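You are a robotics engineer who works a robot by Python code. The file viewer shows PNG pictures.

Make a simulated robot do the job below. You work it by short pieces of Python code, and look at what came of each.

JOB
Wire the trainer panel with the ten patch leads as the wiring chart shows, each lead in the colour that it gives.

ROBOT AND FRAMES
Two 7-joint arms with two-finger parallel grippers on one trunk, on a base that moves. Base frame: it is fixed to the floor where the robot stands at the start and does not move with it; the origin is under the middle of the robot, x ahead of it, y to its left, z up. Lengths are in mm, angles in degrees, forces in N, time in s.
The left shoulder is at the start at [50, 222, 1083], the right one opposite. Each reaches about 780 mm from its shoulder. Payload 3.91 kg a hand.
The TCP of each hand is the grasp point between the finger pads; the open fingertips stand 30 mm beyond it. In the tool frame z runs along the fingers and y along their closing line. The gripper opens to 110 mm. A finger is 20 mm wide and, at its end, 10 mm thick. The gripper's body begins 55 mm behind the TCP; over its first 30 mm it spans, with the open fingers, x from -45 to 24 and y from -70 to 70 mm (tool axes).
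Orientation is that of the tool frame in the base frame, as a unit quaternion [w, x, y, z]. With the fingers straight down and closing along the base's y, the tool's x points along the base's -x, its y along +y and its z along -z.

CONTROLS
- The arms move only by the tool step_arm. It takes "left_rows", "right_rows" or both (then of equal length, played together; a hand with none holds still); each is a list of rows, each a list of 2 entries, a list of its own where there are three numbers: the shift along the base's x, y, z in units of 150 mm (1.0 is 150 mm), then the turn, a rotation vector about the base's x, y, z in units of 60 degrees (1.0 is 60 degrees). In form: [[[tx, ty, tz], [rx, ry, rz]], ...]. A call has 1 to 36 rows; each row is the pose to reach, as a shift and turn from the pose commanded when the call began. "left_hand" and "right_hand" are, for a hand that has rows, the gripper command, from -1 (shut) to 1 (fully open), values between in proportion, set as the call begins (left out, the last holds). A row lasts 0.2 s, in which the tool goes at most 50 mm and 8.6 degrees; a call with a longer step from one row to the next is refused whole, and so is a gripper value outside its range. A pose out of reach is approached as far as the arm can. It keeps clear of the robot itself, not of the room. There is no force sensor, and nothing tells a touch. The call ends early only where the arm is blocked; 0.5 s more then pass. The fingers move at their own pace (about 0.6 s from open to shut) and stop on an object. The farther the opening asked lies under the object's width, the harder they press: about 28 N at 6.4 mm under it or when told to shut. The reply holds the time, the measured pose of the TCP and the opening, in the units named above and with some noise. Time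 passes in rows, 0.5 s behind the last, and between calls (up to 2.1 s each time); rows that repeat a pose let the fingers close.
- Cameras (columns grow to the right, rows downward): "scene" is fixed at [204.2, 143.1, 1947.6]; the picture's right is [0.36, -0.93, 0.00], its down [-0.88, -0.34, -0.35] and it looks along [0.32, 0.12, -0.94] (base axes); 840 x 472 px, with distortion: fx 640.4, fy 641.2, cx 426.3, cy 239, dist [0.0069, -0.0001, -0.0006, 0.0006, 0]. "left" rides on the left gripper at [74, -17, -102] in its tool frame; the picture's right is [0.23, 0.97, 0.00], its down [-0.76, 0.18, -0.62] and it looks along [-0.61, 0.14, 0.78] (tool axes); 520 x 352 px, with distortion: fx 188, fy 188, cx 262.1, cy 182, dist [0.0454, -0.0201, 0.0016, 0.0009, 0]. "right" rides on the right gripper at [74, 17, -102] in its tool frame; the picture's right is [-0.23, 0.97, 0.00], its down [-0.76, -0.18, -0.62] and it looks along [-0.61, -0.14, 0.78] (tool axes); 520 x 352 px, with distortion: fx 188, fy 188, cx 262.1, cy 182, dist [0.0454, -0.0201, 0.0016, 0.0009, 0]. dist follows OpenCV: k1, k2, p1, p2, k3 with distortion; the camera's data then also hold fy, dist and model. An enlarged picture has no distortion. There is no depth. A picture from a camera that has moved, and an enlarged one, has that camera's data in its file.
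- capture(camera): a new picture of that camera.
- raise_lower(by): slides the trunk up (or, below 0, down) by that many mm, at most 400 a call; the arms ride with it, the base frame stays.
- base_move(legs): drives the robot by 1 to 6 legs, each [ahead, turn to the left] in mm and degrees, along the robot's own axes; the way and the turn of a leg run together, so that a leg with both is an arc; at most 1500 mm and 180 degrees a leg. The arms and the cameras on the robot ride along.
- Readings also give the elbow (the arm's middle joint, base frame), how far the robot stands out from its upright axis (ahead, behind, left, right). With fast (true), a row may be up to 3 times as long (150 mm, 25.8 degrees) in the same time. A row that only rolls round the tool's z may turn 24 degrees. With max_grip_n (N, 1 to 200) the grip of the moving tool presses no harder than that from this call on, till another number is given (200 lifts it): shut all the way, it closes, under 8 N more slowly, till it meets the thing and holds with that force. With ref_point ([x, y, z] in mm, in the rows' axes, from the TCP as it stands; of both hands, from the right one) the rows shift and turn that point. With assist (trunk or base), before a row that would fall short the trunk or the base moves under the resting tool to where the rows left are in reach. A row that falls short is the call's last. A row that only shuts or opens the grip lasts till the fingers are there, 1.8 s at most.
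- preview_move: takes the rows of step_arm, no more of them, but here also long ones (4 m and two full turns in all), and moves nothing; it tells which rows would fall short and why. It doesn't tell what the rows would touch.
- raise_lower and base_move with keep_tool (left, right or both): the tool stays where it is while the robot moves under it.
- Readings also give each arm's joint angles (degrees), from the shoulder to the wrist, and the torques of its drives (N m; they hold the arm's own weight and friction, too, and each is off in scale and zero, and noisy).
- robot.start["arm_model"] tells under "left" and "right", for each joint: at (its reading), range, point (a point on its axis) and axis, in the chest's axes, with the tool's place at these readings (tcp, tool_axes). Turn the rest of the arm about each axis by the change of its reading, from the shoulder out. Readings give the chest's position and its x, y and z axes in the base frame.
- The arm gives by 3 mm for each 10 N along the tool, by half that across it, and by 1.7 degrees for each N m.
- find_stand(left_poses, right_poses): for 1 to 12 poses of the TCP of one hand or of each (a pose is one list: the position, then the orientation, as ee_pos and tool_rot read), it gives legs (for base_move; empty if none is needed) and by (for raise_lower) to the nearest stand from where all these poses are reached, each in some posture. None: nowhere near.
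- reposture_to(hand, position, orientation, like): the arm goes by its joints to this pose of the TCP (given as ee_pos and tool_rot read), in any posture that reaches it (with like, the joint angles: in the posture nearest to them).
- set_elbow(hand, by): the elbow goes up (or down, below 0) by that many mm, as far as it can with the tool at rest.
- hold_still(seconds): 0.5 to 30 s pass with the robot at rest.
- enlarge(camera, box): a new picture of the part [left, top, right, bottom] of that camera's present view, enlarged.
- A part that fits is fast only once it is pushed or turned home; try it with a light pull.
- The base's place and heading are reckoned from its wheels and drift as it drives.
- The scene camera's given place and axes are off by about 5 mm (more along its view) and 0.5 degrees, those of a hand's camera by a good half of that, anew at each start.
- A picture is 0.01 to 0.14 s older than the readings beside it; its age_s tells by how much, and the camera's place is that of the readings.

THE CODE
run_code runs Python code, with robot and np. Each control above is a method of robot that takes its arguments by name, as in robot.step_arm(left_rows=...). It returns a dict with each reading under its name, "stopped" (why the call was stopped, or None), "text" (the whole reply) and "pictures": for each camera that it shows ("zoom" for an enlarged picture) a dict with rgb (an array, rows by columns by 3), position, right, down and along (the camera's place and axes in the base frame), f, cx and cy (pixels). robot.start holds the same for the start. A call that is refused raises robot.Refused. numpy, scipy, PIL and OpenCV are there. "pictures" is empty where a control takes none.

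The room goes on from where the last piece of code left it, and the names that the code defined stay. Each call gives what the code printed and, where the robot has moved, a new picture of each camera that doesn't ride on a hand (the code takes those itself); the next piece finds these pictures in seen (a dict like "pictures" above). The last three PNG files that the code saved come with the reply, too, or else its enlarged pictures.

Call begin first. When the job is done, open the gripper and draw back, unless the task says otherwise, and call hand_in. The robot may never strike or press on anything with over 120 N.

Request:
begin()

```text
The code runs in /workdir/runs/start0.
time: 0.0
left_ee_pos: [493.8, 288.1, 1068.0]
left_tool_rot: [0.0, 0.0, 1.0, 0.0]
left_gripper_width: 110.0
left_joint angles: [108.3, 45.8, -84.9, 77.5, -81.0, 110.3, -146.1]
left_joint torques: [12.79, -0.01, 4.47, 1.06, -0.17, -0.09, -0.07]
left_elbow: [259.7, 422.6, 1153.2]
right_ee_pos: [383.2, -127.2, 1060.8]
right_tool_rot: [0.0, 0.0, 1.0, 0.0]
right_gripper_width: 110.0
right_joint angles: [98.0, 34.2, -66.7, 105.9, -74.9, 114.5, -103.7]
right_joint torques: [11.28, -0.61, 5.18, -0.59, 0.05, 0.03, -0.02]
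right_elbow: [304.0, -375.3, 1127.3]
trunk travel left (down, up): [-325.0, 157.0]
robot x, y, heading: [0.4, 4.2, -0.1]
stands out: [541.0, 293.0, 485.0, 442.0]
chest position: [0.1, 1.4, 1083.7]
chest axes: [[1.0, 0.0, 0.0], [0.0, 1.0, 0.0], [0.0, 0.0, 1.0]]
at 0 s; pictures: scene
```

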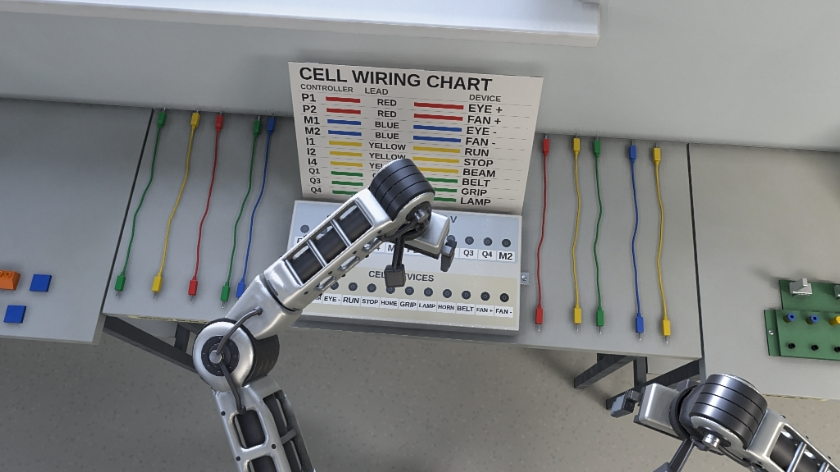

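```python
from PIL import Image
print(robot.start.keys())
print(robot.start['arm_model'])
r=robot.capture(camera='left'); print(r['text'])
Image.fromarray(r['pictures']['left']['rgb']).save('l.png')
r=robot.capture(camera='right')
Image.fromarray(r['pictures']['right']['rgb']).save('r.png')
print({k:v for k,v in r['pictures']['right'].items() if k!='rgb'})
r=robot.enlarge(camera='scene',box=[270,50,560,340])
Image.fromarray(r['pictures']['zoom']['rgb']).save('z.png')
print({k:v for k,v in r['pictures']['zoom'].items() if k!='rgb'}, r['pictures']['zoom']['rgb'].shape)
```

```text
dict_keys(['stopped', 'text', 'time', 'left_ee_pos', 'left_tool_rot', 'left_gripper_width', 'left_joint angles', 'left_joint torques', 'left_elbow', 'right_ee_pos', 'right_tool_rot', 'right_gripper_width', 'right_joint angles', 'right_joint torques', 'right_elbow', 'trunk travel left (down, up)', 'robot x, y, heading', 'stands out', 'chest position', 'chest axes', 'pictures', 'arm_model'])
{'left': {'at': [108.26, 45.81, -84.93, 77.52, -80.98, 110.33, -146.05], 'range': [[-66.0, 170.0], [-23.0, 147.0], [-147.0, 147.0], [2.0, 144.0], [-164.0, 164.0], [-115.0, 115.0], [-172.0, 172.0]], 'point': [[50.0, 157.8, 0.0], [50.0, 222.2, 0.0], [109.1, 286.3, 19.5], [260.0, 421.7, 71.2], [341.8, 390.5, 106.1], [494.2, 288.1, 174.2], [494.2, 288.1, 119.2]], 'axis': [[0.0, -1.0, 0.0], [-0.3134, 0.0, 0.9496], [-0.662, -0.717, -0.2185], [0.3723, -0.0616, -0.9261], [-0.7782, 0.5231, -0.3476], [0.5579, 0.8299, -0.0001], [-0.0001, 0.0002, 1.0]], 'slides': [False, False, False, False, False, False, False], 'tcp': [494.3, 288.1, -15.8], 'tool_axes': [[-1.0, -0.0007, -0.0001], [-0.0007, 1.0, -0.0002], [0.0001, -0.0002, -1.0]]}, 'right': {'at': [97.96, 34.24, -66.66, 105.87, -74.91, 114.52, -103.7], 'range': [[-66.0,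 170.0], [-23.0, 147.0], [-147.0, 147.0], [2.0, 144.0], [-164.0, 164.0], [-115.0, 115.0], [-172.0, 172.0]], 'point': [[50.0, -157.8, 0.0], [50.0, -222.2, 0.0], [123.1, -272.5, 10.2], [302.8, -374.5, 43.3], [340.9, -299.7, 86.3], [383.1, -126.6, 167.6], [383.1, -126.6, 112.6]], 'axis': [[0.0, -1.0, 0.0], [0.1385, 0.0, -0.9904], [0.8187, -0.5627, 0.1145], [-0.348, -0.3276, 0.8784], [0.2155, 0.8839, 0.415], [-0.9715, 0.2369, -0.0001], [0.0001, 0.0, -1.0]], 'slides': [False, False, False, False, False, False, False], 'tcp': [383.1, -126.6, -22.4], 'tool_axes': [[-1.0, 0.0001, -0.0001], [0.0001, 1.0, 0.0], [0.0001, 0.0, -1.0]]}}
taken
{'position': array([ 309. , -111.1, 1162.9]), 'right': array([ 2.262e-01,  9.740e-01, -6.000e-04]), 'down': array([ 0.7627, -0.1768,  0.6221]), 'along': array([ 0.6059, -0.1412, -0.7829]), 'f': 188.0, 'cx': 262.1, 'cy': 182.0, 'fy': 188.0, 'dist': array([ 0.0454, -0.0201,  0.0016,  0.0009,  0.    ]), 'model': 'radial', 'age_s': 0.045}
{'position': array([ 204.2,  143.1, 1947.6]), 'right': array([ 0.3588, -0.9334,  0.    ]), 'down': array([-0.8752, -0.3364, -0.3476]), 'along': array([ 0.3244,  0.1247, -0.9377]), 'f': 1049.9, 'cx': 438.6, 'cy': 309.0, 'age_s': 0.03} (475, 840, 3)
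at 0 s; pictures: l.png, r.png, z.png
```

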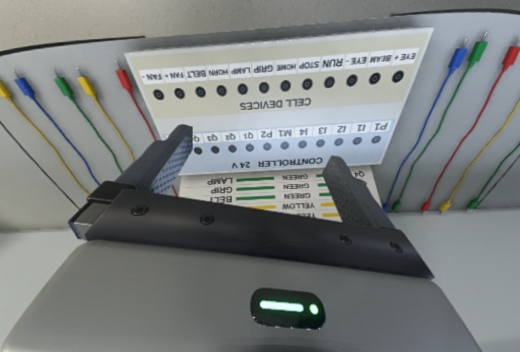

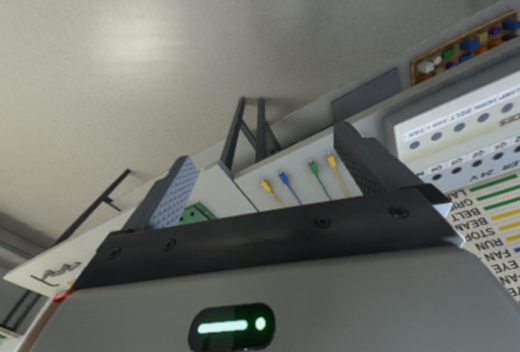

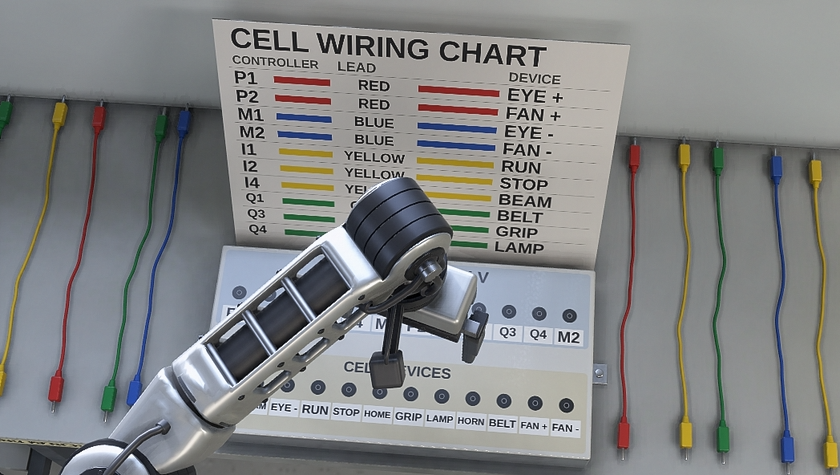

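```python
import cv2, time
from scipy.spatial.transform import Rotation as Rot
np.set_printoptions(precision=2,suppress=True,linewidth=150)
def q2R(q): return Rot.from_quat([q[1],q[2],q[3],q[0]])
def R2q(R):
    x,y,z,w=R.as_quat(); return [float(w),float(x),float(y),float(z)]
def ray(p,uv):
    K=np.array([[p['f'],0,p['cx']],[0,p.get('fy',p['f']),p['cy']],[0,0,1.]])
    d=p.get('dist',None)
    d=np.zeros(5) if d is None else np.array(d,float)
    n=cv2.undistortPointsIter(np.array([[uv]],float),K,d,None,None,(3,50,1e-9))[0,0]
    v=np.array(p['right'])*n[0]+np.array(p['down'])*n[1]+np.array(p['along'])
    return np.array(p['position'],float),v/np.linalg.norm(v)
def proj(p,X):
    X=np.atleast_2d(np.array(X,float))-np.array(p['position'])
    c=np.stack([X@p['right'],X@p['down'],X@p['along']],1)
    K=np.array([[p['f'],0,p['cx']],[0,p.get('fy',p['f']),p['cy']],[0,0,1.]])
    d=p.get('dist',None)
    d=np.zeros(5) if d is None else np.array(d,float)
    return cv2.projectPoints(c,np.zeros(3),np.zeros(3),K,d)[0][:,0]
def onz(p,uv,z):
    o,v=ray(p,uv); return o+v*(z-o[2])/v[2]
def tri(obs):
    A=np.zeros((3,3));b=np.zeros(3)
    rs=[ray(p,uv) for p,uv in obs]
    for o,v in rs:
        M=np.eye(3)-np.outer(v,v);A+=M;b+=M@o
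    X=np.linalg.solve(A,b)
    return X,[round(float(np.linalg.norm(np.cross(X-o,v))),1) for o,v in rs]
ST={}
def upd(r):
    for k,v in r.items():
        if k not in('pictures','text'): ST[k]=v
    return r
upd(robot.start)
def pose(h): return np.array(ST[h+'_ee_pos'],float), q2R(ST[h+'_tool_rot'])
def cap(c,name=None):
    p=robot.capture(camera=c)['pictures'][c]
    if name: Image.fromarray(p['rgb']).save(name)
    return p
def zoom(c,box,name=None):
    p=robot.enlarge(camera=c,box=[int(b) for b in box])['pictures']['zoom']
    if name: Image.fromarray(p['rgb']).save(name)
    return p
L0=cap('left'); R0=cap('right'); S0=cap('scene')
# EYE+ socket, FAN- socket
print(tri([(L0,(156,94)),(S0,(505,297))]))
print(tri([(L0,(123,76)),(S0,(539,316))]))
print(tri([(L0,(457,58)),(S0,(240,290))]))
r=upd(robot.step_arm(left_rows=[[[-0.7*i/8,1.7*i/8,0.3*i/8],[0,0,0]] for i in range(1,9)]))
print(r['text'])
```

```text
(array([538.11, 119.9 , 835.11]), [1.7, 1.7])
(array([537.25,  48.96, 793.14]), [0.2, 0.2])
(array([384.22, 582.01, 803.87]), [2.1, 2.1])
time: 1.9
left_ee_pos: [413.2, 476.9, 1100.3]
left_tool_rot: [0.0, 0.0, 1.0, -0.001]
left_gripper_width: 110.0
left_joint angles: [129.1, 67.5, -103.6, 74.5, -81.7, 115.8, -172.9]
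left_joint torques: [8.55, -4.15, 4.48, 1.18, -0.29, -0.12, -0.11]
left_elbow: [154.1, 487.3, 1164.1]
left hand out of reach, approached as far as the arm can: row 7 (row 7: joint 6, 7 at its end (1 is at the shoulder); short by 37.0 mm and 0.0 degrees)
right_ee_pos: [383.2, -127.3, 1060.8]
right_tool_rot: [0.0, 0.0, 1.0, 0.0]
right_gripper_width: 110.0
right_joint angles: [97.9, 34.3, -66.7, 105.9, -74.9, 114.5, -103.7]
right_joint torques: [11.58, -0.54, 4.74, -0.91, 0.08, 0.08, -0.01]
right_elbow: [304.0, -375.3, 1127.3]
left joints allow a turn about the tool's z of: [0.0, -340.0]
trunk travel left (down, up): [-325.0, 157.0]
robot x, y, heading: [0.4, 4.2, -0.1]
stands out: [459.0, 293.0, 549.0, 442.0]
chest position: [-0.0, 1.4, 1084.1]
chest axes: [[1.0, 0.0, 0.0001], [0.0, 1.0, -0.0001], [-0.0001, 0.0001, 1.0]]
at 2 s; pictures: scene
```

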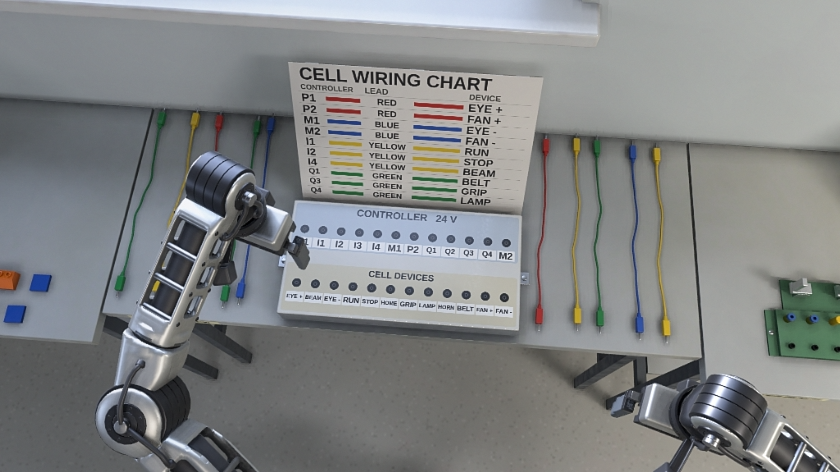

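```python
Z1=zoom('scene',[280,55,550,215],'a.png')
Z2=zoom('scene',[272,190,536,340],'b.png')
L1=cap('left'); Image.fromarray(cv2.resize(L1['rgb'],None,fx=2,fy=2,interpolation=cv2.INTER_CUBIC)).save('c.png')
```

```text
at 2 s; pictures: a.png, b.png, c.png
```

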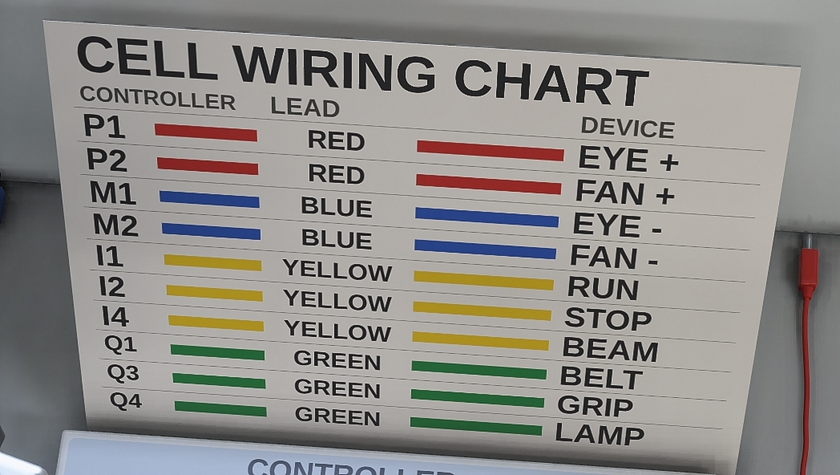

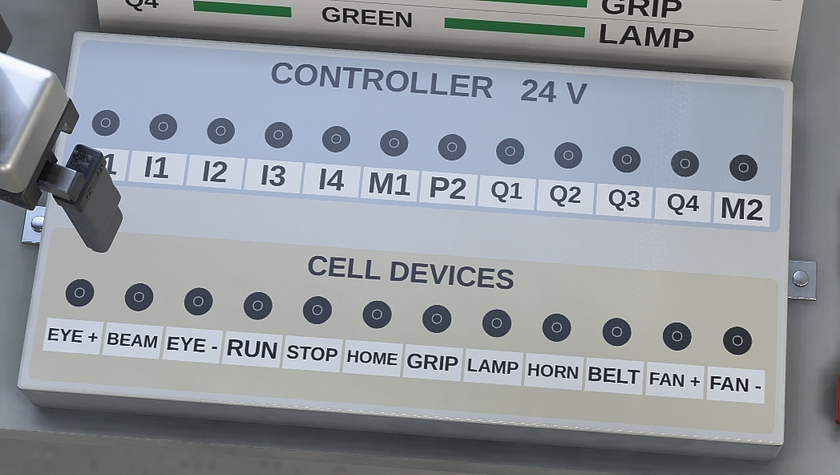

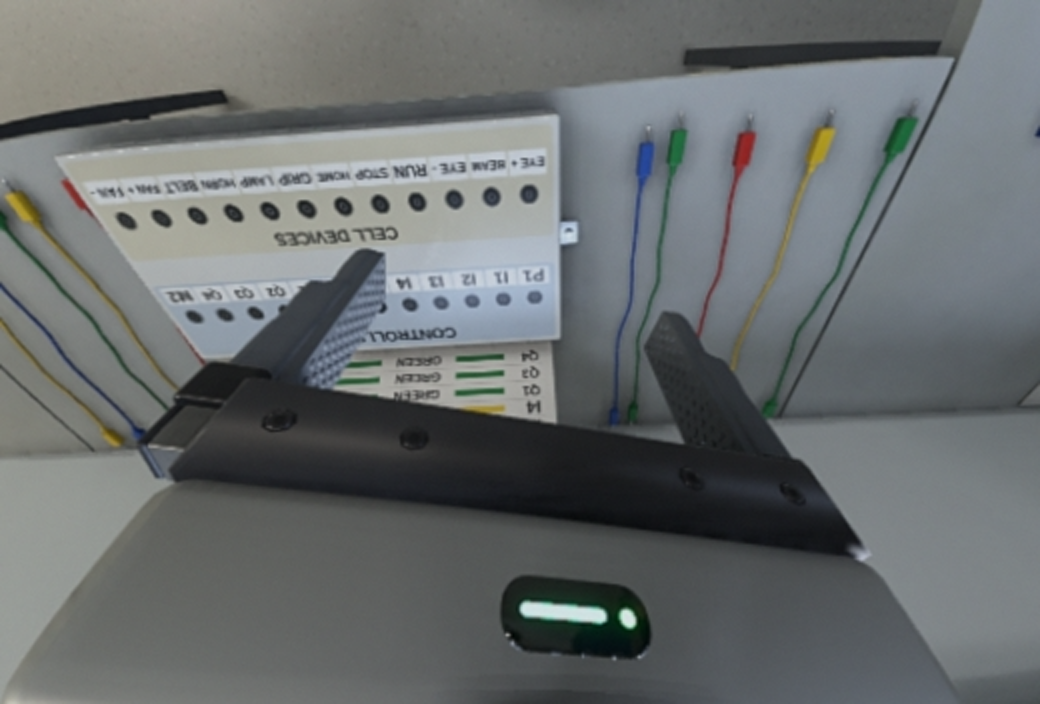

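```python
def h(u,v): return ((u+0.5)/2-0.5,(v+0.5)/2-0.5)
for n,a,b in [('EYE+',(79,293),(529,194)),('RUN',(257.5,305.5),(417,201)),('GRIP',(437,318),(306,208)),('FAN-',(737,340),(126,220)),('P1',(105.5,122.5),(534,297)),('I4',(336,139),(410,304)),('M2',(743,168),(194,317))]:
    print(n,tri([(Z2,a),(L1,h(*b))]))
for n,a,b in [('g0n',(120,283),(900,135)),('y0n',(157,283),(820,146)),('r0n',(193,287),(744,149)),('g1n',(225,292),(677,147)),('b0n',(241,289),(645,159)),('b0f',(271,124),(614,416)),('g1f',(258,125),(632,413))]:
    print(n,tri([(S0,a),(L1,h(*b))]))
Z3=zoom('scene',[520,120,700,235],'a.png')
Z4=zoom('scene',[520,270,700,370],'b.png')
Z5=zoom('scene',[140,95,300,185],'c.png')
```

```text
EYE+ (array([432.66, 485.61, 820.06]), [3.3, 3.3])
RUN (array([460.41, 384.17, 829.83]), [3.1, 3.1])
GRIP (array([489.39, 285.06, 833.96]), [3.2, 3.2])
FAN- (array([537.85, 121.72, 836.88]), [3.5, 3.5])
P1 (array([527.9 , 511.53, 840.14]), [3.8, 3.8])
I4 (array([569.15, 381.67, 835.49]), [3.9, 3.9])
M2 (array([637.42, 152.55, 838.46]), [4.5, 4.5])
g0n (array([316.3 , 792.46, 810.8 ]), [2.8, 2.8])
y0n (array([339.81, 725.67, 817.11]), [2.7, 2.7])
r0n (array([356.65, 661.96, 815.94]), [3.1, 3.1])
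g1n (array([375.08, 626.24, 756.68]), [2.2, 2.2])
b0n (array([395.58, 609.12, 729.29]), [1.1, 1.1])
b0f (array([719.58, 684.18, 803.07]), [3.1, 3.1])
g1f (array([707.78, 708.12, 802.78]), [3.2, 3.2])
at 2 s; pictures: a.png, b.png, c.png
```

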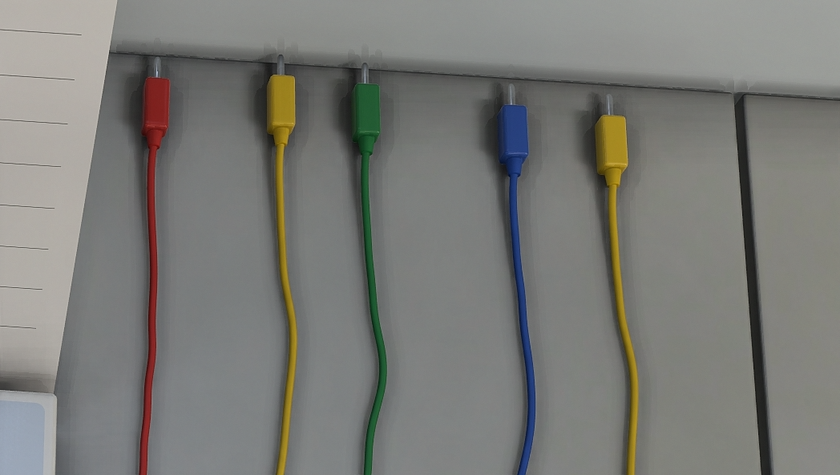

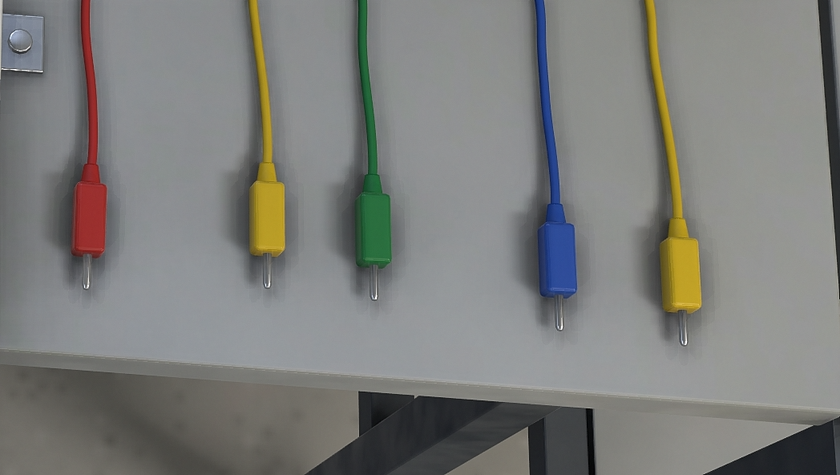

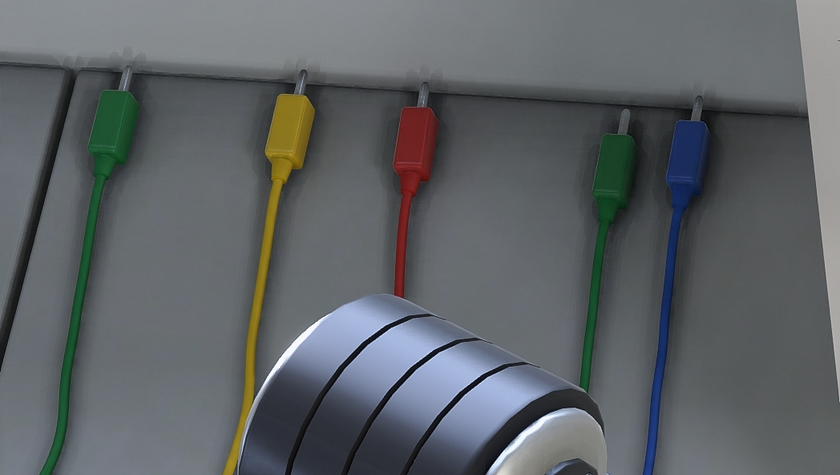

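```python
AM=robot.start['arm_model']
def fk(hd,q,full=False):
    m=AM[hd]; R=np.eye(3); t=np.zeros(3); pts=[]; axs=[]
    for i in range(7):
        p=np.array(m['point'][i]); a=np.array(m['axis'][i]); a=a/np.linalg.norm(a)
        pts.append(R@p+t); axs.append(R@a)
        th=np.radians(q[i]-m['at'][i]); K=np.array([[0,-a[2],a[1]],[a[2],0,-a[0]],[-a[1],a[0],0]])
        Ri=np.eye(3)+np.sin(th)*K+(1-np.cos(th))*K@K
        t=t+R@(p-Ri@p); R=R@Ri
    P=R@np.array(m['tcp'])+t; T=R@np.array(m['tool_axes']).T
    return (P,T,np.array(pts),np.array(axs)) if full else (P,T)
print(fk('left',ST['left_joint angles'])[0]+ST['chest position'])
from scipy.spatial.transform import Slerp
CMD={}
for hd in('left','right'): CMD[hd]=pose(hd)
def mkrows(hd,wps,vmax=40.,wmax=7.5,start=None):
    p0,R0=start if start else CMD[hd]; rows=[]; pa,Ra=p0,R0
    for p,R in wps:
        p=np.array(p,float); R=Ra if R is None else R
        d=np.linalg.norm(p-pa); rv=(R*Ra.inv()).as_rotvec(); n=max(1,int(np.ceil(max(d/vmax,np.degrees(np.linalg.norm(rv))/wmax))))
        for i in range(1,n+1):
            rows.append((pa+(p-pa)*i/n, Rot.from_rotvec(rv*i/n)*Ra))
        pa,Ra=p,R
    return rows
def rel(rows,base):
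    return [[[float(x) for x in (p-base[0])/150],[float(x) for x in np.degrees((R*base[1].inv()).as_rotvec())/60]] for p,R in rows]
def extra(r):
    return [l for l in r['text'].split('\n') if any(w in l for w in('reach','block','short','stopp','bump'))]
def play(L=None,R=None,chunk=20,**kw):
    rr={'left':L,'right':R}; n=max(len(x) for x in rr.values() if x)
    for k in rr:
        if rr[k]: rr[k]=list(rr[k])+[rr[k][-1]]*(n-len(rr[k]))
    i=0
    while i<n:
        m=min(36,n-i)
        for k in rr:
            if rr[k]:
                for j in range(m):
                    if np.degrees((rr[k][i+j][1]*CMD[k][1].inv()).magnitude())>165: m=j;break
        a={k+'_rows':rel(rr[k][i:i+m],CMD[k]) for k in rr if rr[k]}
        r=upd(robot.step_arm(**a,**kw))
        e=extra(r)
        if r['stopped'] or e:
            print('!!',r['stopped'],e)
            for k in rr:
                if rr[k]: CMD[k]=pose(k)
            return False
        for k in rr:
            if rr[k]: CMD[k]=rr[k][i+m-1]
        i+=m
    return True
def go(hd,wps,vmax=40.,wmax=7.5,grip=None,hold=0,**kw):
    rows=mkrows(hd,wps,vmax,wmax); rows+= [rows[-1]]*hold
    if grip is not None: kw[hd+'_hand']=float(grip/55-1)
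    return play(**{('L' if hd=='left' else 'R'):rows},**kw)
def st(hd):
    p,R=pose(hd); print(hd,p,'z',R.as_matrix()[:,2],'x',R.as_matrix()[:,0],'w',ST[hd+'_gripper_width'],'q',ST[hd+'_joint angles'],'el',ST[hd+'_elbow'])
def Rz(a): return Rot.from_euler('z',a,degrees=True)
p,R=CMD['right']
print(go('right',[(p+[30,0,-30],Rz(-85)*R),(p+[60,-60,-60],Rz(-170)*R)]))
st('right')
RB=cap('right'); Image.fromarray(cv2.resize(RB['rgb'],None,fx=2,fy=2,interpolation=cv2.INTER_CUBIC)).save('c.png')
```

```text
[ 413.76  478.85 1101.28]
True
right [ 442.4 -186.5 1001.3] z [ 0. -0. -1.] x [ 0.98  0.17 -0.  ] w 110.0 q [115.9, 42.8, -103.7, 99.3, -70.8, 91.3, 44.5] el [259.8, -410.3, 1180.3]
at 8 s; pictures: scene, c.png
```

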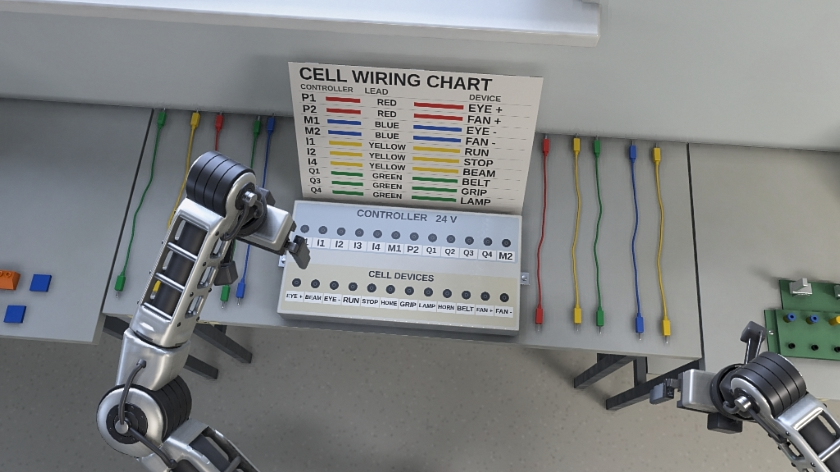

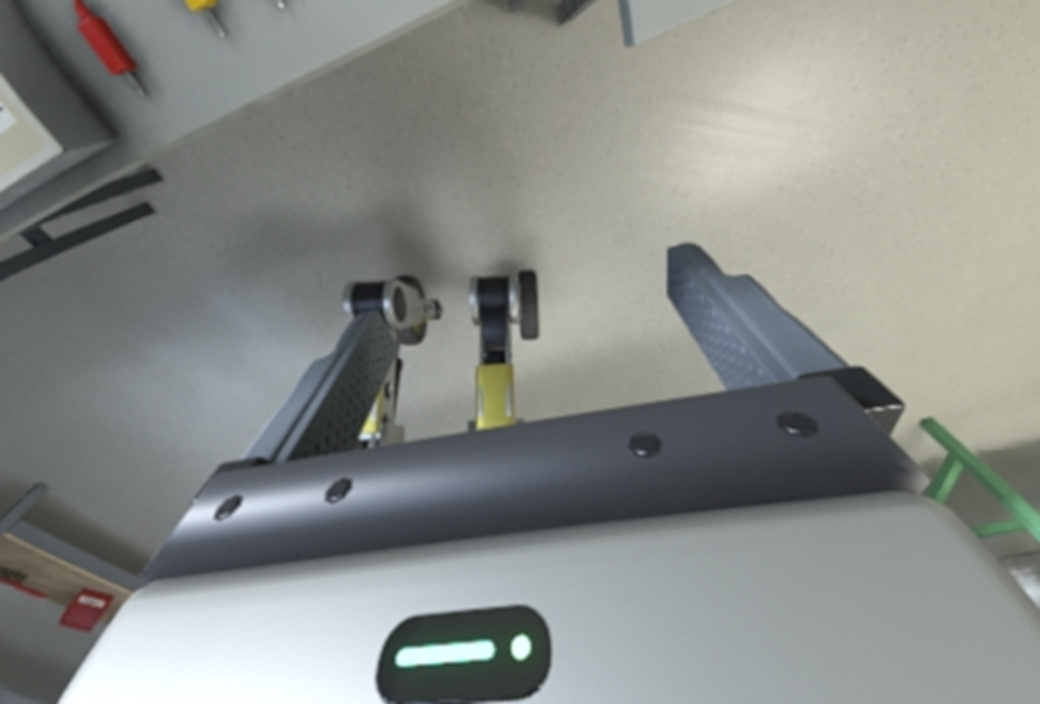

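```python
def big(p,name,s=2): Image.fromarray(cv2.resize(p['rgb'],None,fx=s,fy=s,interpolation=cv2.INTER_CUBIC)).save(name)
p,R=CMD['right']
R2=Rot.from_euler('y',35,degrees=True)*R
print(go('right',[(p+[-60,-20,-20],R2)]))
st('right')
RB2=cap('right'); big(RB2,'c.png')
print(onz(RB,h(528,300),80),onz(RB,h(410,300),80))
```

```text
True
right [ 382.4 -207.1  981. ] z [-0.58 -0.   -0.82] x [ 0.8   0.17 -0.57] w 110.0 q [109.9, 40.0, -109.0, 89.0, -48.9, 108.8, 39.2] el [278.6, -397.9, 1157.4]
[ -43.13 -173.57   80.  ] [-23.88 185.56  80.  ]
at 9 s; pictures: scene, c.png
```

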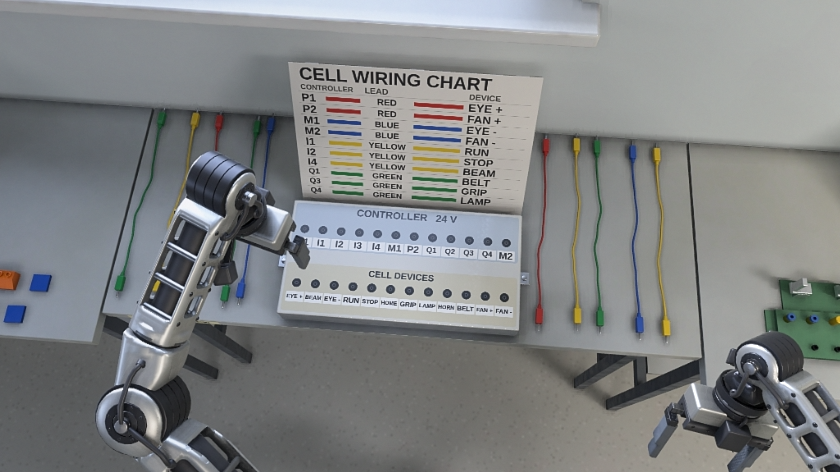

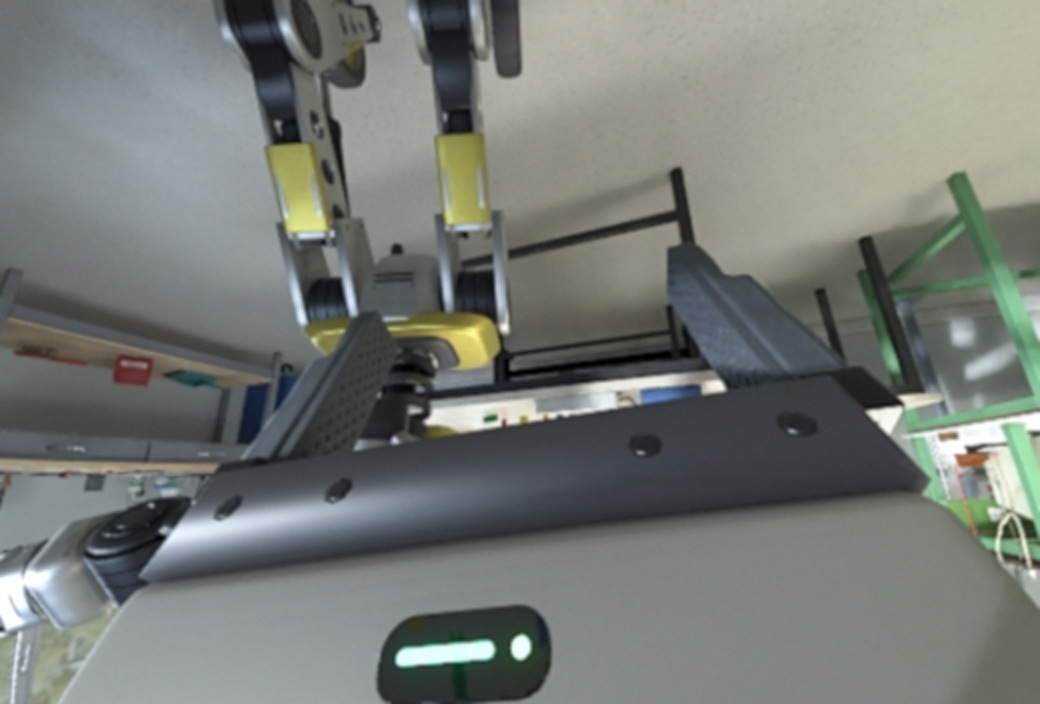

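```python
p,R=CMD['right']; Rdown=q2R([0,0,1,0])
print(go('right',[([400,-200,1060],Rz(-170)*Rdown),([400,-220,1060],Rz(-85)*Rdown),([400,-240,1060],Rdown)]))
p,R=CMD['left']
print(go('left',[([420,350,1070],Rz(-30)*Rdown)]))
st('left');st('right')
r=upd(robot.base_move(legs=[[0,55.3],[243,0],[0,-39.1]])); print(r['text'])
for hd in('left','right'): CMD[hd]=pose(hd)
```

```text
True
!! None ['left hand out of reach, approached as far as the arm can: row 3 (row 3: joint 6, 7 at its end (1 is at the shoulder); short by 16.0 mm and 4.0 degrees)']
False
left [ 417.   414.9 1085.2] z [ 0.    0.01 -1.  ] x [-0.97  0.23 -0.  ] w 110.0 q [119.7, 66.9, -92.7, 85.9, -79.9, 115.2, -172.4] el [167.5, 489.1, 1151.3]
right [ 399.1 -240.9 1059.3] z [-0. -0. -1.] x [-1.    0.01 -0.  ] w 110.0 q [111.4, 54.1, -84.9, 105.4, -71.3, 107.9, -124.9] el [227.1, -450.3, 1155.3]
time: 22.7
left_ee_pos: [443.4, 701.6, 1086.2]
left_tool_rot: [0.0, -0.011, 1.0, 0.002]
left_gripper_width: 110.0
left_joint angles: [119.6, 66.9, -92.6, 85.7, -79.9, 115.3, -172.5]
left_joint torques: [9.5, -2.52, 4.69, 1.1, -0.15, -0.13, -0.07]
left_elbow: [184.9, 711.5, 1150.7]
right_ee_pos: [590.2, 63.7, 1059.8]
right_tool_rot: [0.001, -0.124, 0.992, 0.0]
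right_gripper_width: 110.0
right_joint angles: [111.3, 54.0, -84.7, 105.4, -71.3, 107.9, -124.8]
right_joint torques: [10.31, -2.04, 5.2, -0.95, 0.09, 0.09, 0.05]
right_elbow: [476.9, -186.5, 1151.4]
trunk travel left (down, up): [-325.0, 157.0]
robot x, y, heading: [145.7, 195.5, 14.8]
stands out: [465.0, 293.0, 545.0, 516.0]
chest position: [143.2, 193.2, 1083.7]
chest axes: [[0.9682, 0.25, 0.0], [-0.25, 0.9682, 0.0001], [0.0, -0.0001, 1.0]]
at 23 s; pictures: scene
```

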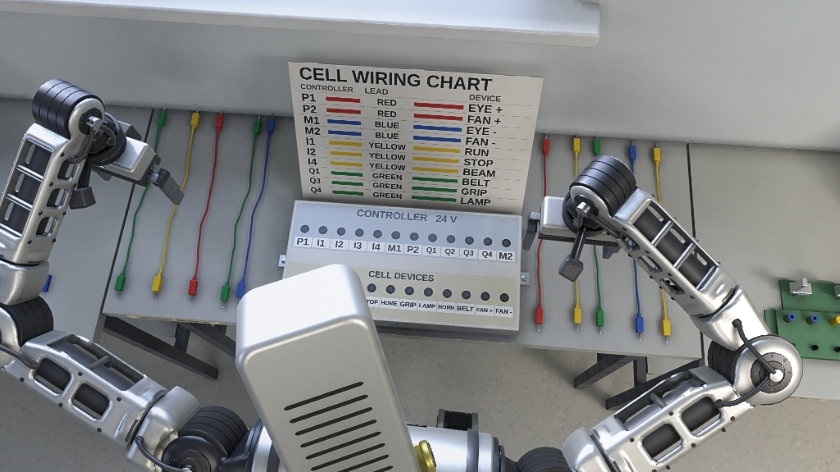

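```python
YAW=16.1
def W(u,v,z): return Rz(YAW).apply([u,v,z])
def UV(p): return Rz(-YAW).apply(p)
def Ry(a): return Rot.from_euler('y',a,degrees=True)
def Rx(a): return Rot.from_euler('x',a,degrees=True)
def Rt(th,yaw=0): return Rz(YAW+yaw)*Ry(-th)*Rdown   # th>0: fingers point forward, camera on robot side
print(Rt(30).as_matrix())
def st(hd):
    p,R=pose(hd); M=(Rz(-YAW)*R).as_matrix(); print(hd,'UV',UV(p),'z',M[:,2],'x',M[:,0],'w',ST[hd+'_gripper_width'],'q',ST[hd+'_joint angles'],'el',UV(ST[hd+'_elbow']).round())
print(UV(ST['chest position']))
print(go('right',[(W(590,30,1000),Rt(10,10)),(W(600,60,950),Rt(15,10))]))
st('right')
p=cap('right'); big(p,'a.png')
z=zoom('right',[200,60,330,150],'b.png'); print(z['rgb'].shape,z['f'])
```

```text
[[-0.83 -0.28  0.48]
 [-0.24  0.96  0.14]
 [-0.5   0.   -0.87]]
[ 191.16  145.91 1083.7 ]
True
right UV [599.39  61.6  948.2 ] z [ 0.25  0.04 -0.97] x [-0.95 -0.16 -0.26] w 110.0 q [99.8, 33.0, -91.1, 115.9, -95.0, 85.8, -108.1] el [ 486. -228. 1126.]
(353, 520, 3) 748.2
at 24 s; pictures: scene, a.png, b.png
```

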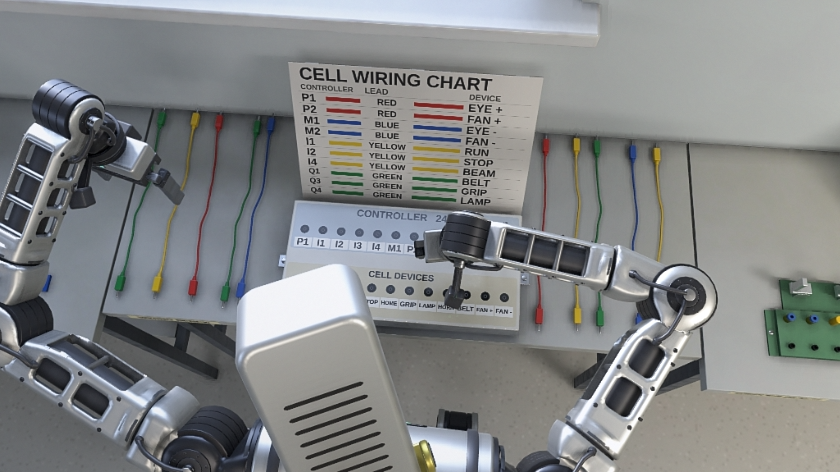

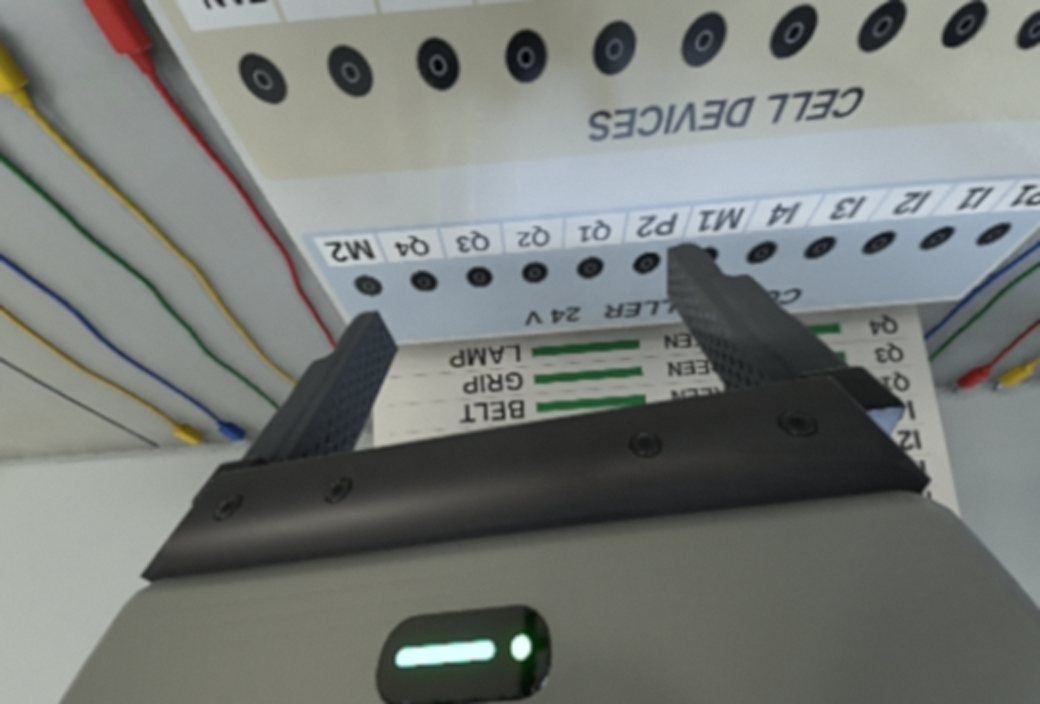

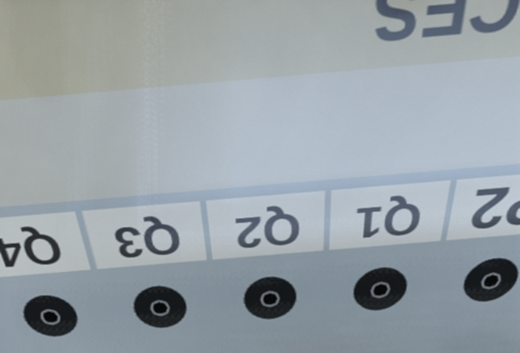

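```python
from scipy.optimize import least_squares
def blobs(p):
    g=cv2.cvtColor(p['rgb'],cv2.COLOR_RGB2GRAY); s=4
    G=cv2.resize(g,None,fx=s,fy=s,interpolation=cv2.INTER_CUBIC)
    bg=cv2.morphologyEx(g,cv2.MORPH_CLOSE,cv2.getStructuringElement(cv2.MORPH_ELLIPSE,(45,45)))
    bg=cv2.resize(cv2.GaussianBlur(bg,(0,0),3),None,fx=s,fy=s)
    m=(G<0.66*bg).astype(np.uint8)
    cs,_=cv2.findContours(m,cv2.RETR_EXTERNAL,cv2.CHAIN_APPROX_NONE); out=[]
    for c in cs:
        a=cv2.contourArea(c)
        if a<25*s*s or a>1800*s*s or len(c)<20: continue
        (x,y),(A,B),an=cv2.fitEllipse(c)
        if abs(a/(np.pi*A*B/4)-1)>0.03 or min(A,B)/max(A,B)<0.35: continue
        hull=cv2.contourArea(cv2.convexHull(c))
        if a/hull<0.95: continue
        if c[:,0,0].min()<2 or c[:,0,1].min()<2 or c[:,0,0].max()>G.shape[1]-3 or c[:,0,1].max()>G.shape[0]-3: continue
        out.append(((x+.5)/s-.5,(y+.5)/s-.5))
    return np.array(out).reshape(-1,2)
DATA=[]
def grab(hd):
    r=robot.capture(camera=hd); p=r['pictures'][hd]; p['hand']=hd; p['cmd']=CMD[hd]; p['meas']=pose(hd); DATA.append(p); return p
p=grab('right'); b=blobs(p); print(len(b)); print(np.array([UV(onz(p,x,836)) for x in b]))
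for pos,R in [((620,0,930),Rt(30,0)),((540,60,920),Rt(30,0)),((560,120,930),Rt(25,15)),((600,100,980),Rt(0,20)),((560,0,1000),Rt(0,-15)),((600,-20,940),Rt(20,45))]:
    ok=go('right',[(W(*pos),R)],hold=2); st('right'); p=grab('right'); print(ok,len(blobs(p)))
print(robot.capture(camera='right').keys())
```

```text
18
[[659.14 -37.81 836.  ]
 [658.77  -2.09 836.  ]
 [658.58  33.53 836.  ]
 [658.51  69.05 836.  ]
 [658.23 104.46 836.  ]
 [658.07 140.03 836.  ]
 [657.38 211.02 836.  ]
 [657.34 246.31 836.  ]
 [657.09 281.74 836.  ]
 [656.9  317.07 836.  ]
 [656.63 352.44 836.  ]
 [550.16 -37.8  836.  ]
 [549.92  -2.31 836.  ]
 [549.76  33.26 836.  ]
 [549.51  68.77 836.  ]
 [549.4  104.04 836.  ]
 [549.2  139.59 836.  ]
 [549.08 174.94 836.  ]]
right UV [619.05   0.24 928.9 ] z [ 0.5  -0.   -0.87] x [-0.87  0.   -0.5 ] w 110.0 q [98.8, 45.1, -97.1, 126.6, -115.2, 80.7, -97.2] el [ 453. -280. 1114.]
True 9
right UV [539.03  61.64 919.  ] z [ 0.5  -0.   -0.87] x [-0.87  0.   -0.5 ] w 110.0 q [97.3, 31.5, -96.3, 137.6, -116.5, 91.5, -74.7] el [ 494. -224. 1115.]
True 14
right UV [559.15 119.42 929.8 ] z [ 0.41  0.1  -0.91] x [-0.88 -0.23 -0.42] w 110.0 q [97.6, 24.2, -92.8, 125.6, -109.0, 84.3, -93.2] el [ 510. -189. 1117.]
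True 17
right UV [598.67  98.75 978.8 ] z [-0. -0. -1.] x [-0.94 -0.34  0.01] w 110.0 q [100.5, 21.3, -86.4, 98.4, -79.1, 96.0, -123.8] el [ 511. -171. 1137.]
True 21
right UV [559.39   0.18 999.6 ] z [ 0.  0. -1.] x [-0.97  0.26 -0.  ] w 110.0 q [105.1, 42.2, -86.2, 115.1, -73.9, 97.5, -92.1] el [ 456. -267. 1146.]
True 16
right UV [599.51 -20.56 939.1 ] z [ 0.24  0.24 -0.94] x [-0.66 -0.67 -0.34] w 110.0 q [92.7, 55.8, -85.9, 121.5, -92.0, 75.8, -160.3] el [ 412. -317. 1096.]
True 15
dict_keys(['stopped', 'text', 'taken', 'pictures'])
at 33 s; pictures: scene
```

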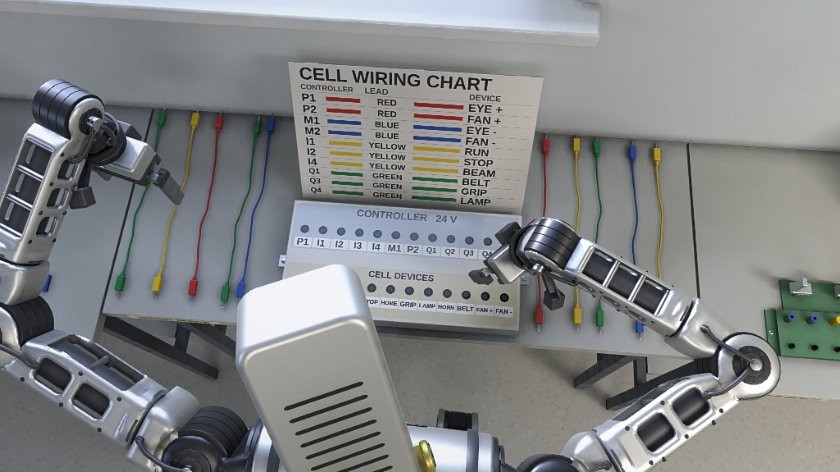

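```python
print(go('right',[(W(560,-200,1020),Rt(20,0))]))
print(go('left',[(W(600,400,1030),Rt(10,0)),(W(600,250,950),Rt(15,-10))],hold=2)); st('left')
p=grab('left'); print(len(blobs(p)))
for pos,R in [((620,310,930),Rt(30,0)),((540,250,920),Rt(30,0)),((560,190,930),Rt(25,-15)),((600,210,980),Rt(0,-20)),((560,310,1000),Rt(0,15)),((600,330,940),Rt(20,-35))]:
    ok=go('left',[(W(*pos),R)],hold=2); st('left'); p=grab('left'); print(ok,len(blobs(p)))
def grid(x):  # panel params -> 24 sockets, controller row 0..11, device row 12..23
    c=np.array(x[:3]); R=Rot.from_rotvec(np.radians(x[3:6]))
    loc=np.array([[s*x[7]/2,(5.5-i)*x[6],0] for s in(1,-1) for i in range(12)])
    return Rz(YAW).apply(c+R.apply(loc))
def fix(p,c):
    q=dict(p); M=np.stack([p['right'],p['down'],p['along']],1)
    if 'M0' in p: M=p['M0']
    return q
def corr(p,c):
    # c: offset in the raw camera's axes (3) and rotation (3, deg); only for un-zoomed or zoomed pictures of the same axes
    M=np.stack([p['right'],p['down'],p['along']],1)
    M2=M@Rot.from_rotvec(np.radians(c[3:6])).as_matrix(); q=dict(p)
    q['position']=np.array(p['position'])+M@np.array(c[:3]); q['right'],q['down'],q['along']=M2.T
    return q
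x0=np.array([604,157.5,836,0,0,0.3,35.5,108.5])
G=grid(x0); OBS=[]
for k,p in enumerate(DATA):
    for b in blobs(p):
        X=onz(p,b,836); d=np.linalg.norm(G-X,axis=1); i=d.argmin()
        if d[i]<13: OBS.append((k,i,b))
print(len(OBS))
def res(x):
    G=grid(x[:8]); out=[]
    for k,p in enumerate(DATA):
        o=[(i,b) for kk,i,b in OBS if kk==k]
        q=corr(p,x[8:14] if p['hand']=='right' else x[14:20])
        out.append((proj(q,G[[i for i,b in o]])-np.array([b for i,b in o])).ravel())
    return np.concatenate(out)
s=least_squares(res,np.r_[x0,np.zeros(12)],loss='soft_l1',f_scale=0.5)
print(s.x[:8],s.x[8:14],s.x[14:],np.std(s.fun))
j=0
for k,p in enumerate(DATA):
    n=sum(1 for o in OBS if o[0]==k); e=s.fun[j:j+2*n].reshape(-1,2); j+=2*n; print(k,n,e.mean(0),e.std(0))
```

```text
True
True
left UV [599.8  247.99 950.4 ] z [ 0.26 -0.05 -0.97] x [-0.95  0.17 -0.26] w 110.0 q [105.7, 39.9, -97.2, 120.3, -92.4, 81.8, -107.9] el [ 489.  537. 1147.]
22
left UV [620.94 309.34 927.9 ] z [ 0.5  -0.   -0.87] x [-0.87  0.   -0.5 ] w 110.0 q [102.9, 52.1, -102.4, 130.0, -115.5, 78.4, -96.5] el [ 450.  584. 1125.]
True 11
left UV [539.84 247.61 920.  ] z [ 0.5   0.   -0.87] x [-0.87 -0.   -0.5 ] w 110.0 q [102.7, 37.7, -101.3, 141.7, -115.6, 88.5, -72.6] el [ 496.  529. 1132.]
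True 17
left UV [559.73 188.89 928.5 ] z [ 0.41 -0.11 -0.9 ] x [-0.87  0.24 -0.43] w 110.0 q [102.2, 30.6, -97.4, 130.3, -108.1, 80.8, -91.2] el [ 514.  495. 1138.]
True 19
left UV [600.95 208.73 978.3 ] z [ 0. -0. -1.] x [-0.94  0.34 -0.  ] w 110.0 q [105.5, 28.3, -92.2, 103.0, -75.5, 91.7, -123.8] el [ 515.  481. 1153.]
True 21
left UV [558.4  310.11 998.9 ] z [ 0. -0. -1.] x [-0.96 -0.26 -0.  ] w 110.0 q [110.6, 49.3, -91.9, 118.5, -71.7, 95.5, -93.3] el [ 452.  578. 1155.]
True 17
left UV [600.89 328.97 940.6 ] z [ 0.28 -0.2  -0.94] x [-0.77  0.54 -0.34] w 110.0 q [99.3, 62.8, -93.6, 126.1, -94.0, 73.8, -149.1] el [ 406.  618. 1110.]
True 13
210
[600.83 156.78 846.34   0.42   0.37   0.47  34.15 104.51] [1.13 4.67 1.18 0.64 0.44 0.21] [-1.79  3.27 -5.66 -0.16  0.21  0.73] 0.5594708919451322
0 18 [ 0.27 -0.08] [0.26 0.27]
1 7 [ 0.56 -0.96] [0.33 0.12]
2 13 [-0.57 -0.08] [0.22 0.27]
3 15 [0.59 0.97] [0.57 0.56]
4 21 [-0.34 -0.14] [0.24 0.11]
5 14 [-0.18 -0.07] [0.1  0.13]
6 15 [0.19 0.31] [0.28 0.31]
7 21 [-0.38 -0.28] [0.44 0.1 ]
8 7 [0.34 1.2 ] [0.31 0.04]
9 14 [-0.46 -0.72] [0.46 0.22]
10 16 [-0.31  0.22] [0.3  0.44]
11 21 [0.38 0.81] [0.28 0.41]
12 15 [0.45 0.04] [0.5  0.26]
13 13 [ 0.42 -0.23] [0.16 0.18]
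at 46 s; pictures: scene
```

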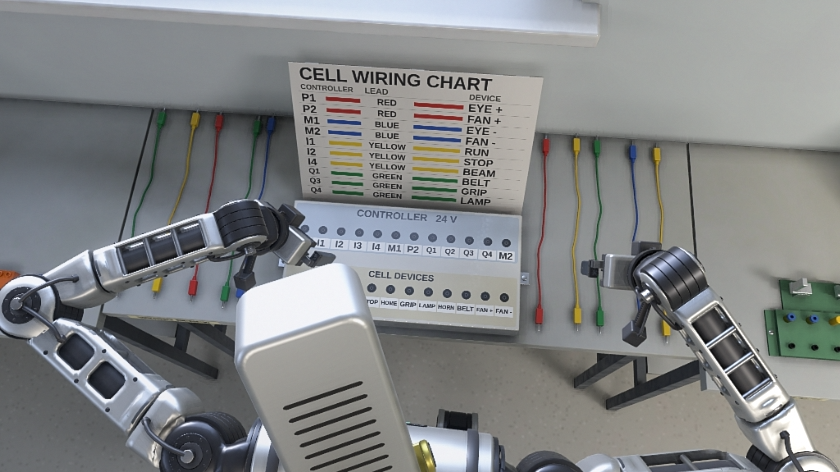

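```python
ps=[];cs=[]
for i in range(8):
    r=upd(robot.hold_still(seconds=0.5)); ps.append(np.r_[UV(r['left_ee_pos']),UV(r['right_ee_pos']),UV(r['chest position'])])
    p=cap('left'); cs.append(np.r_[p['position'],np.array(p['along'])*57.3,blobs(p)[:3].ravel()])
print(np.array(ps)); print(np.array(cs)); print(UV(CMD['left'][0]),UV(CMD['right'][0]))
for p in DATA[:1]+DATA[7:8]:
    P,R=p['meas']; print(R.inv().apply(p['position']-P), np.round(R.inv().apply(np.stack([p['right'],p['down'],p['along']])),4).tolist())
```

```text
[[ 600.92  329.06  941.1   559.59 -200.34 1020.1   191.54  148.3  1085.2 ]
 [ 600.92  329.06  941.1   559.59 -200.34 1020.1   191.54  148.3  1085.2 ]
 [ 600.92  329.06  941.1   559.59 -200.34 1020.1   191.54  148.3  1085.2 ]
 [ 600.92  329.06  941.1   559.59 -200.34 1020.1   191.54  148.3  1085.2 ]
 [ 600.92  329.06  941.1   559.59 -200.34 1020.1   191.54  148.3  1085.2 ]
 [ 600.92  329.06  941.1   559.59 -200.34 1020.1   191.54  148.3  1085.2 ]
 [ 600.92  329.06  941.1   559.59 -200.34 1020.1   191.54  148.3  1085.2 ]
 [ 600.92  329.06  941.1   559.59 -200.34 1020.1   191.54  148.3  1085.2 ]]
[[ 381.4   501.7  1011.7    48.07   -8.06  -30.12  202.    151.51  222.23  146.14  244.69  140.32]
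 [ 381.4   501.7  1011.8    48.07   -8.05  -30.12  202.02  151.5   222.23  146.13  244.69  140.27]
 [ 381.4   501.7  1011.7    48.07   -8.05  -30.12  201.99  151.53  222.23  146.16  244.7   140.33]
 [ 381.4   501.7  1011.7    48.07   -8.06  -30.12  201.98  151.52  222.23  146.16  244.7   140.34]
 [ 381.4   501.7  1011.7    48.07   -8.05  -30.12  202.    151.53  222.23  146.15  244.71  140.36]
 [ 381.4   501.7  1011.7    48.07   -8.05  -30.12  201.98  151.52  222.22  146.15  244.71  140.35]
 [ 381.4   501.7  1011.7    48.07   -8.05  -30.12  202.    151.52  222.23  146.16  244.69  140.34]
 [ 381.4   501.7  1011.7    48.07   -8.05  -30.12  201.97  151.54  222.23  146.16  244.7   140.34]]
[600. 330. 940.] [ 560. -200. 1020.]
[  74.02   15.31 -101.45] [[-0.2271, 0.9739, -0.0003], [-0.7615, -0.1778, -0.6234], [-0.6072, -0.1412, 0.782]]
[  74.48  -16.3  -103.95] [[0.2248, 0.9744, 0.0003], [-0.7626, 0.1762, -0.6223], [-0.6065, 0.1397, 0.7827]]
at 50 s; pictures: scene
```

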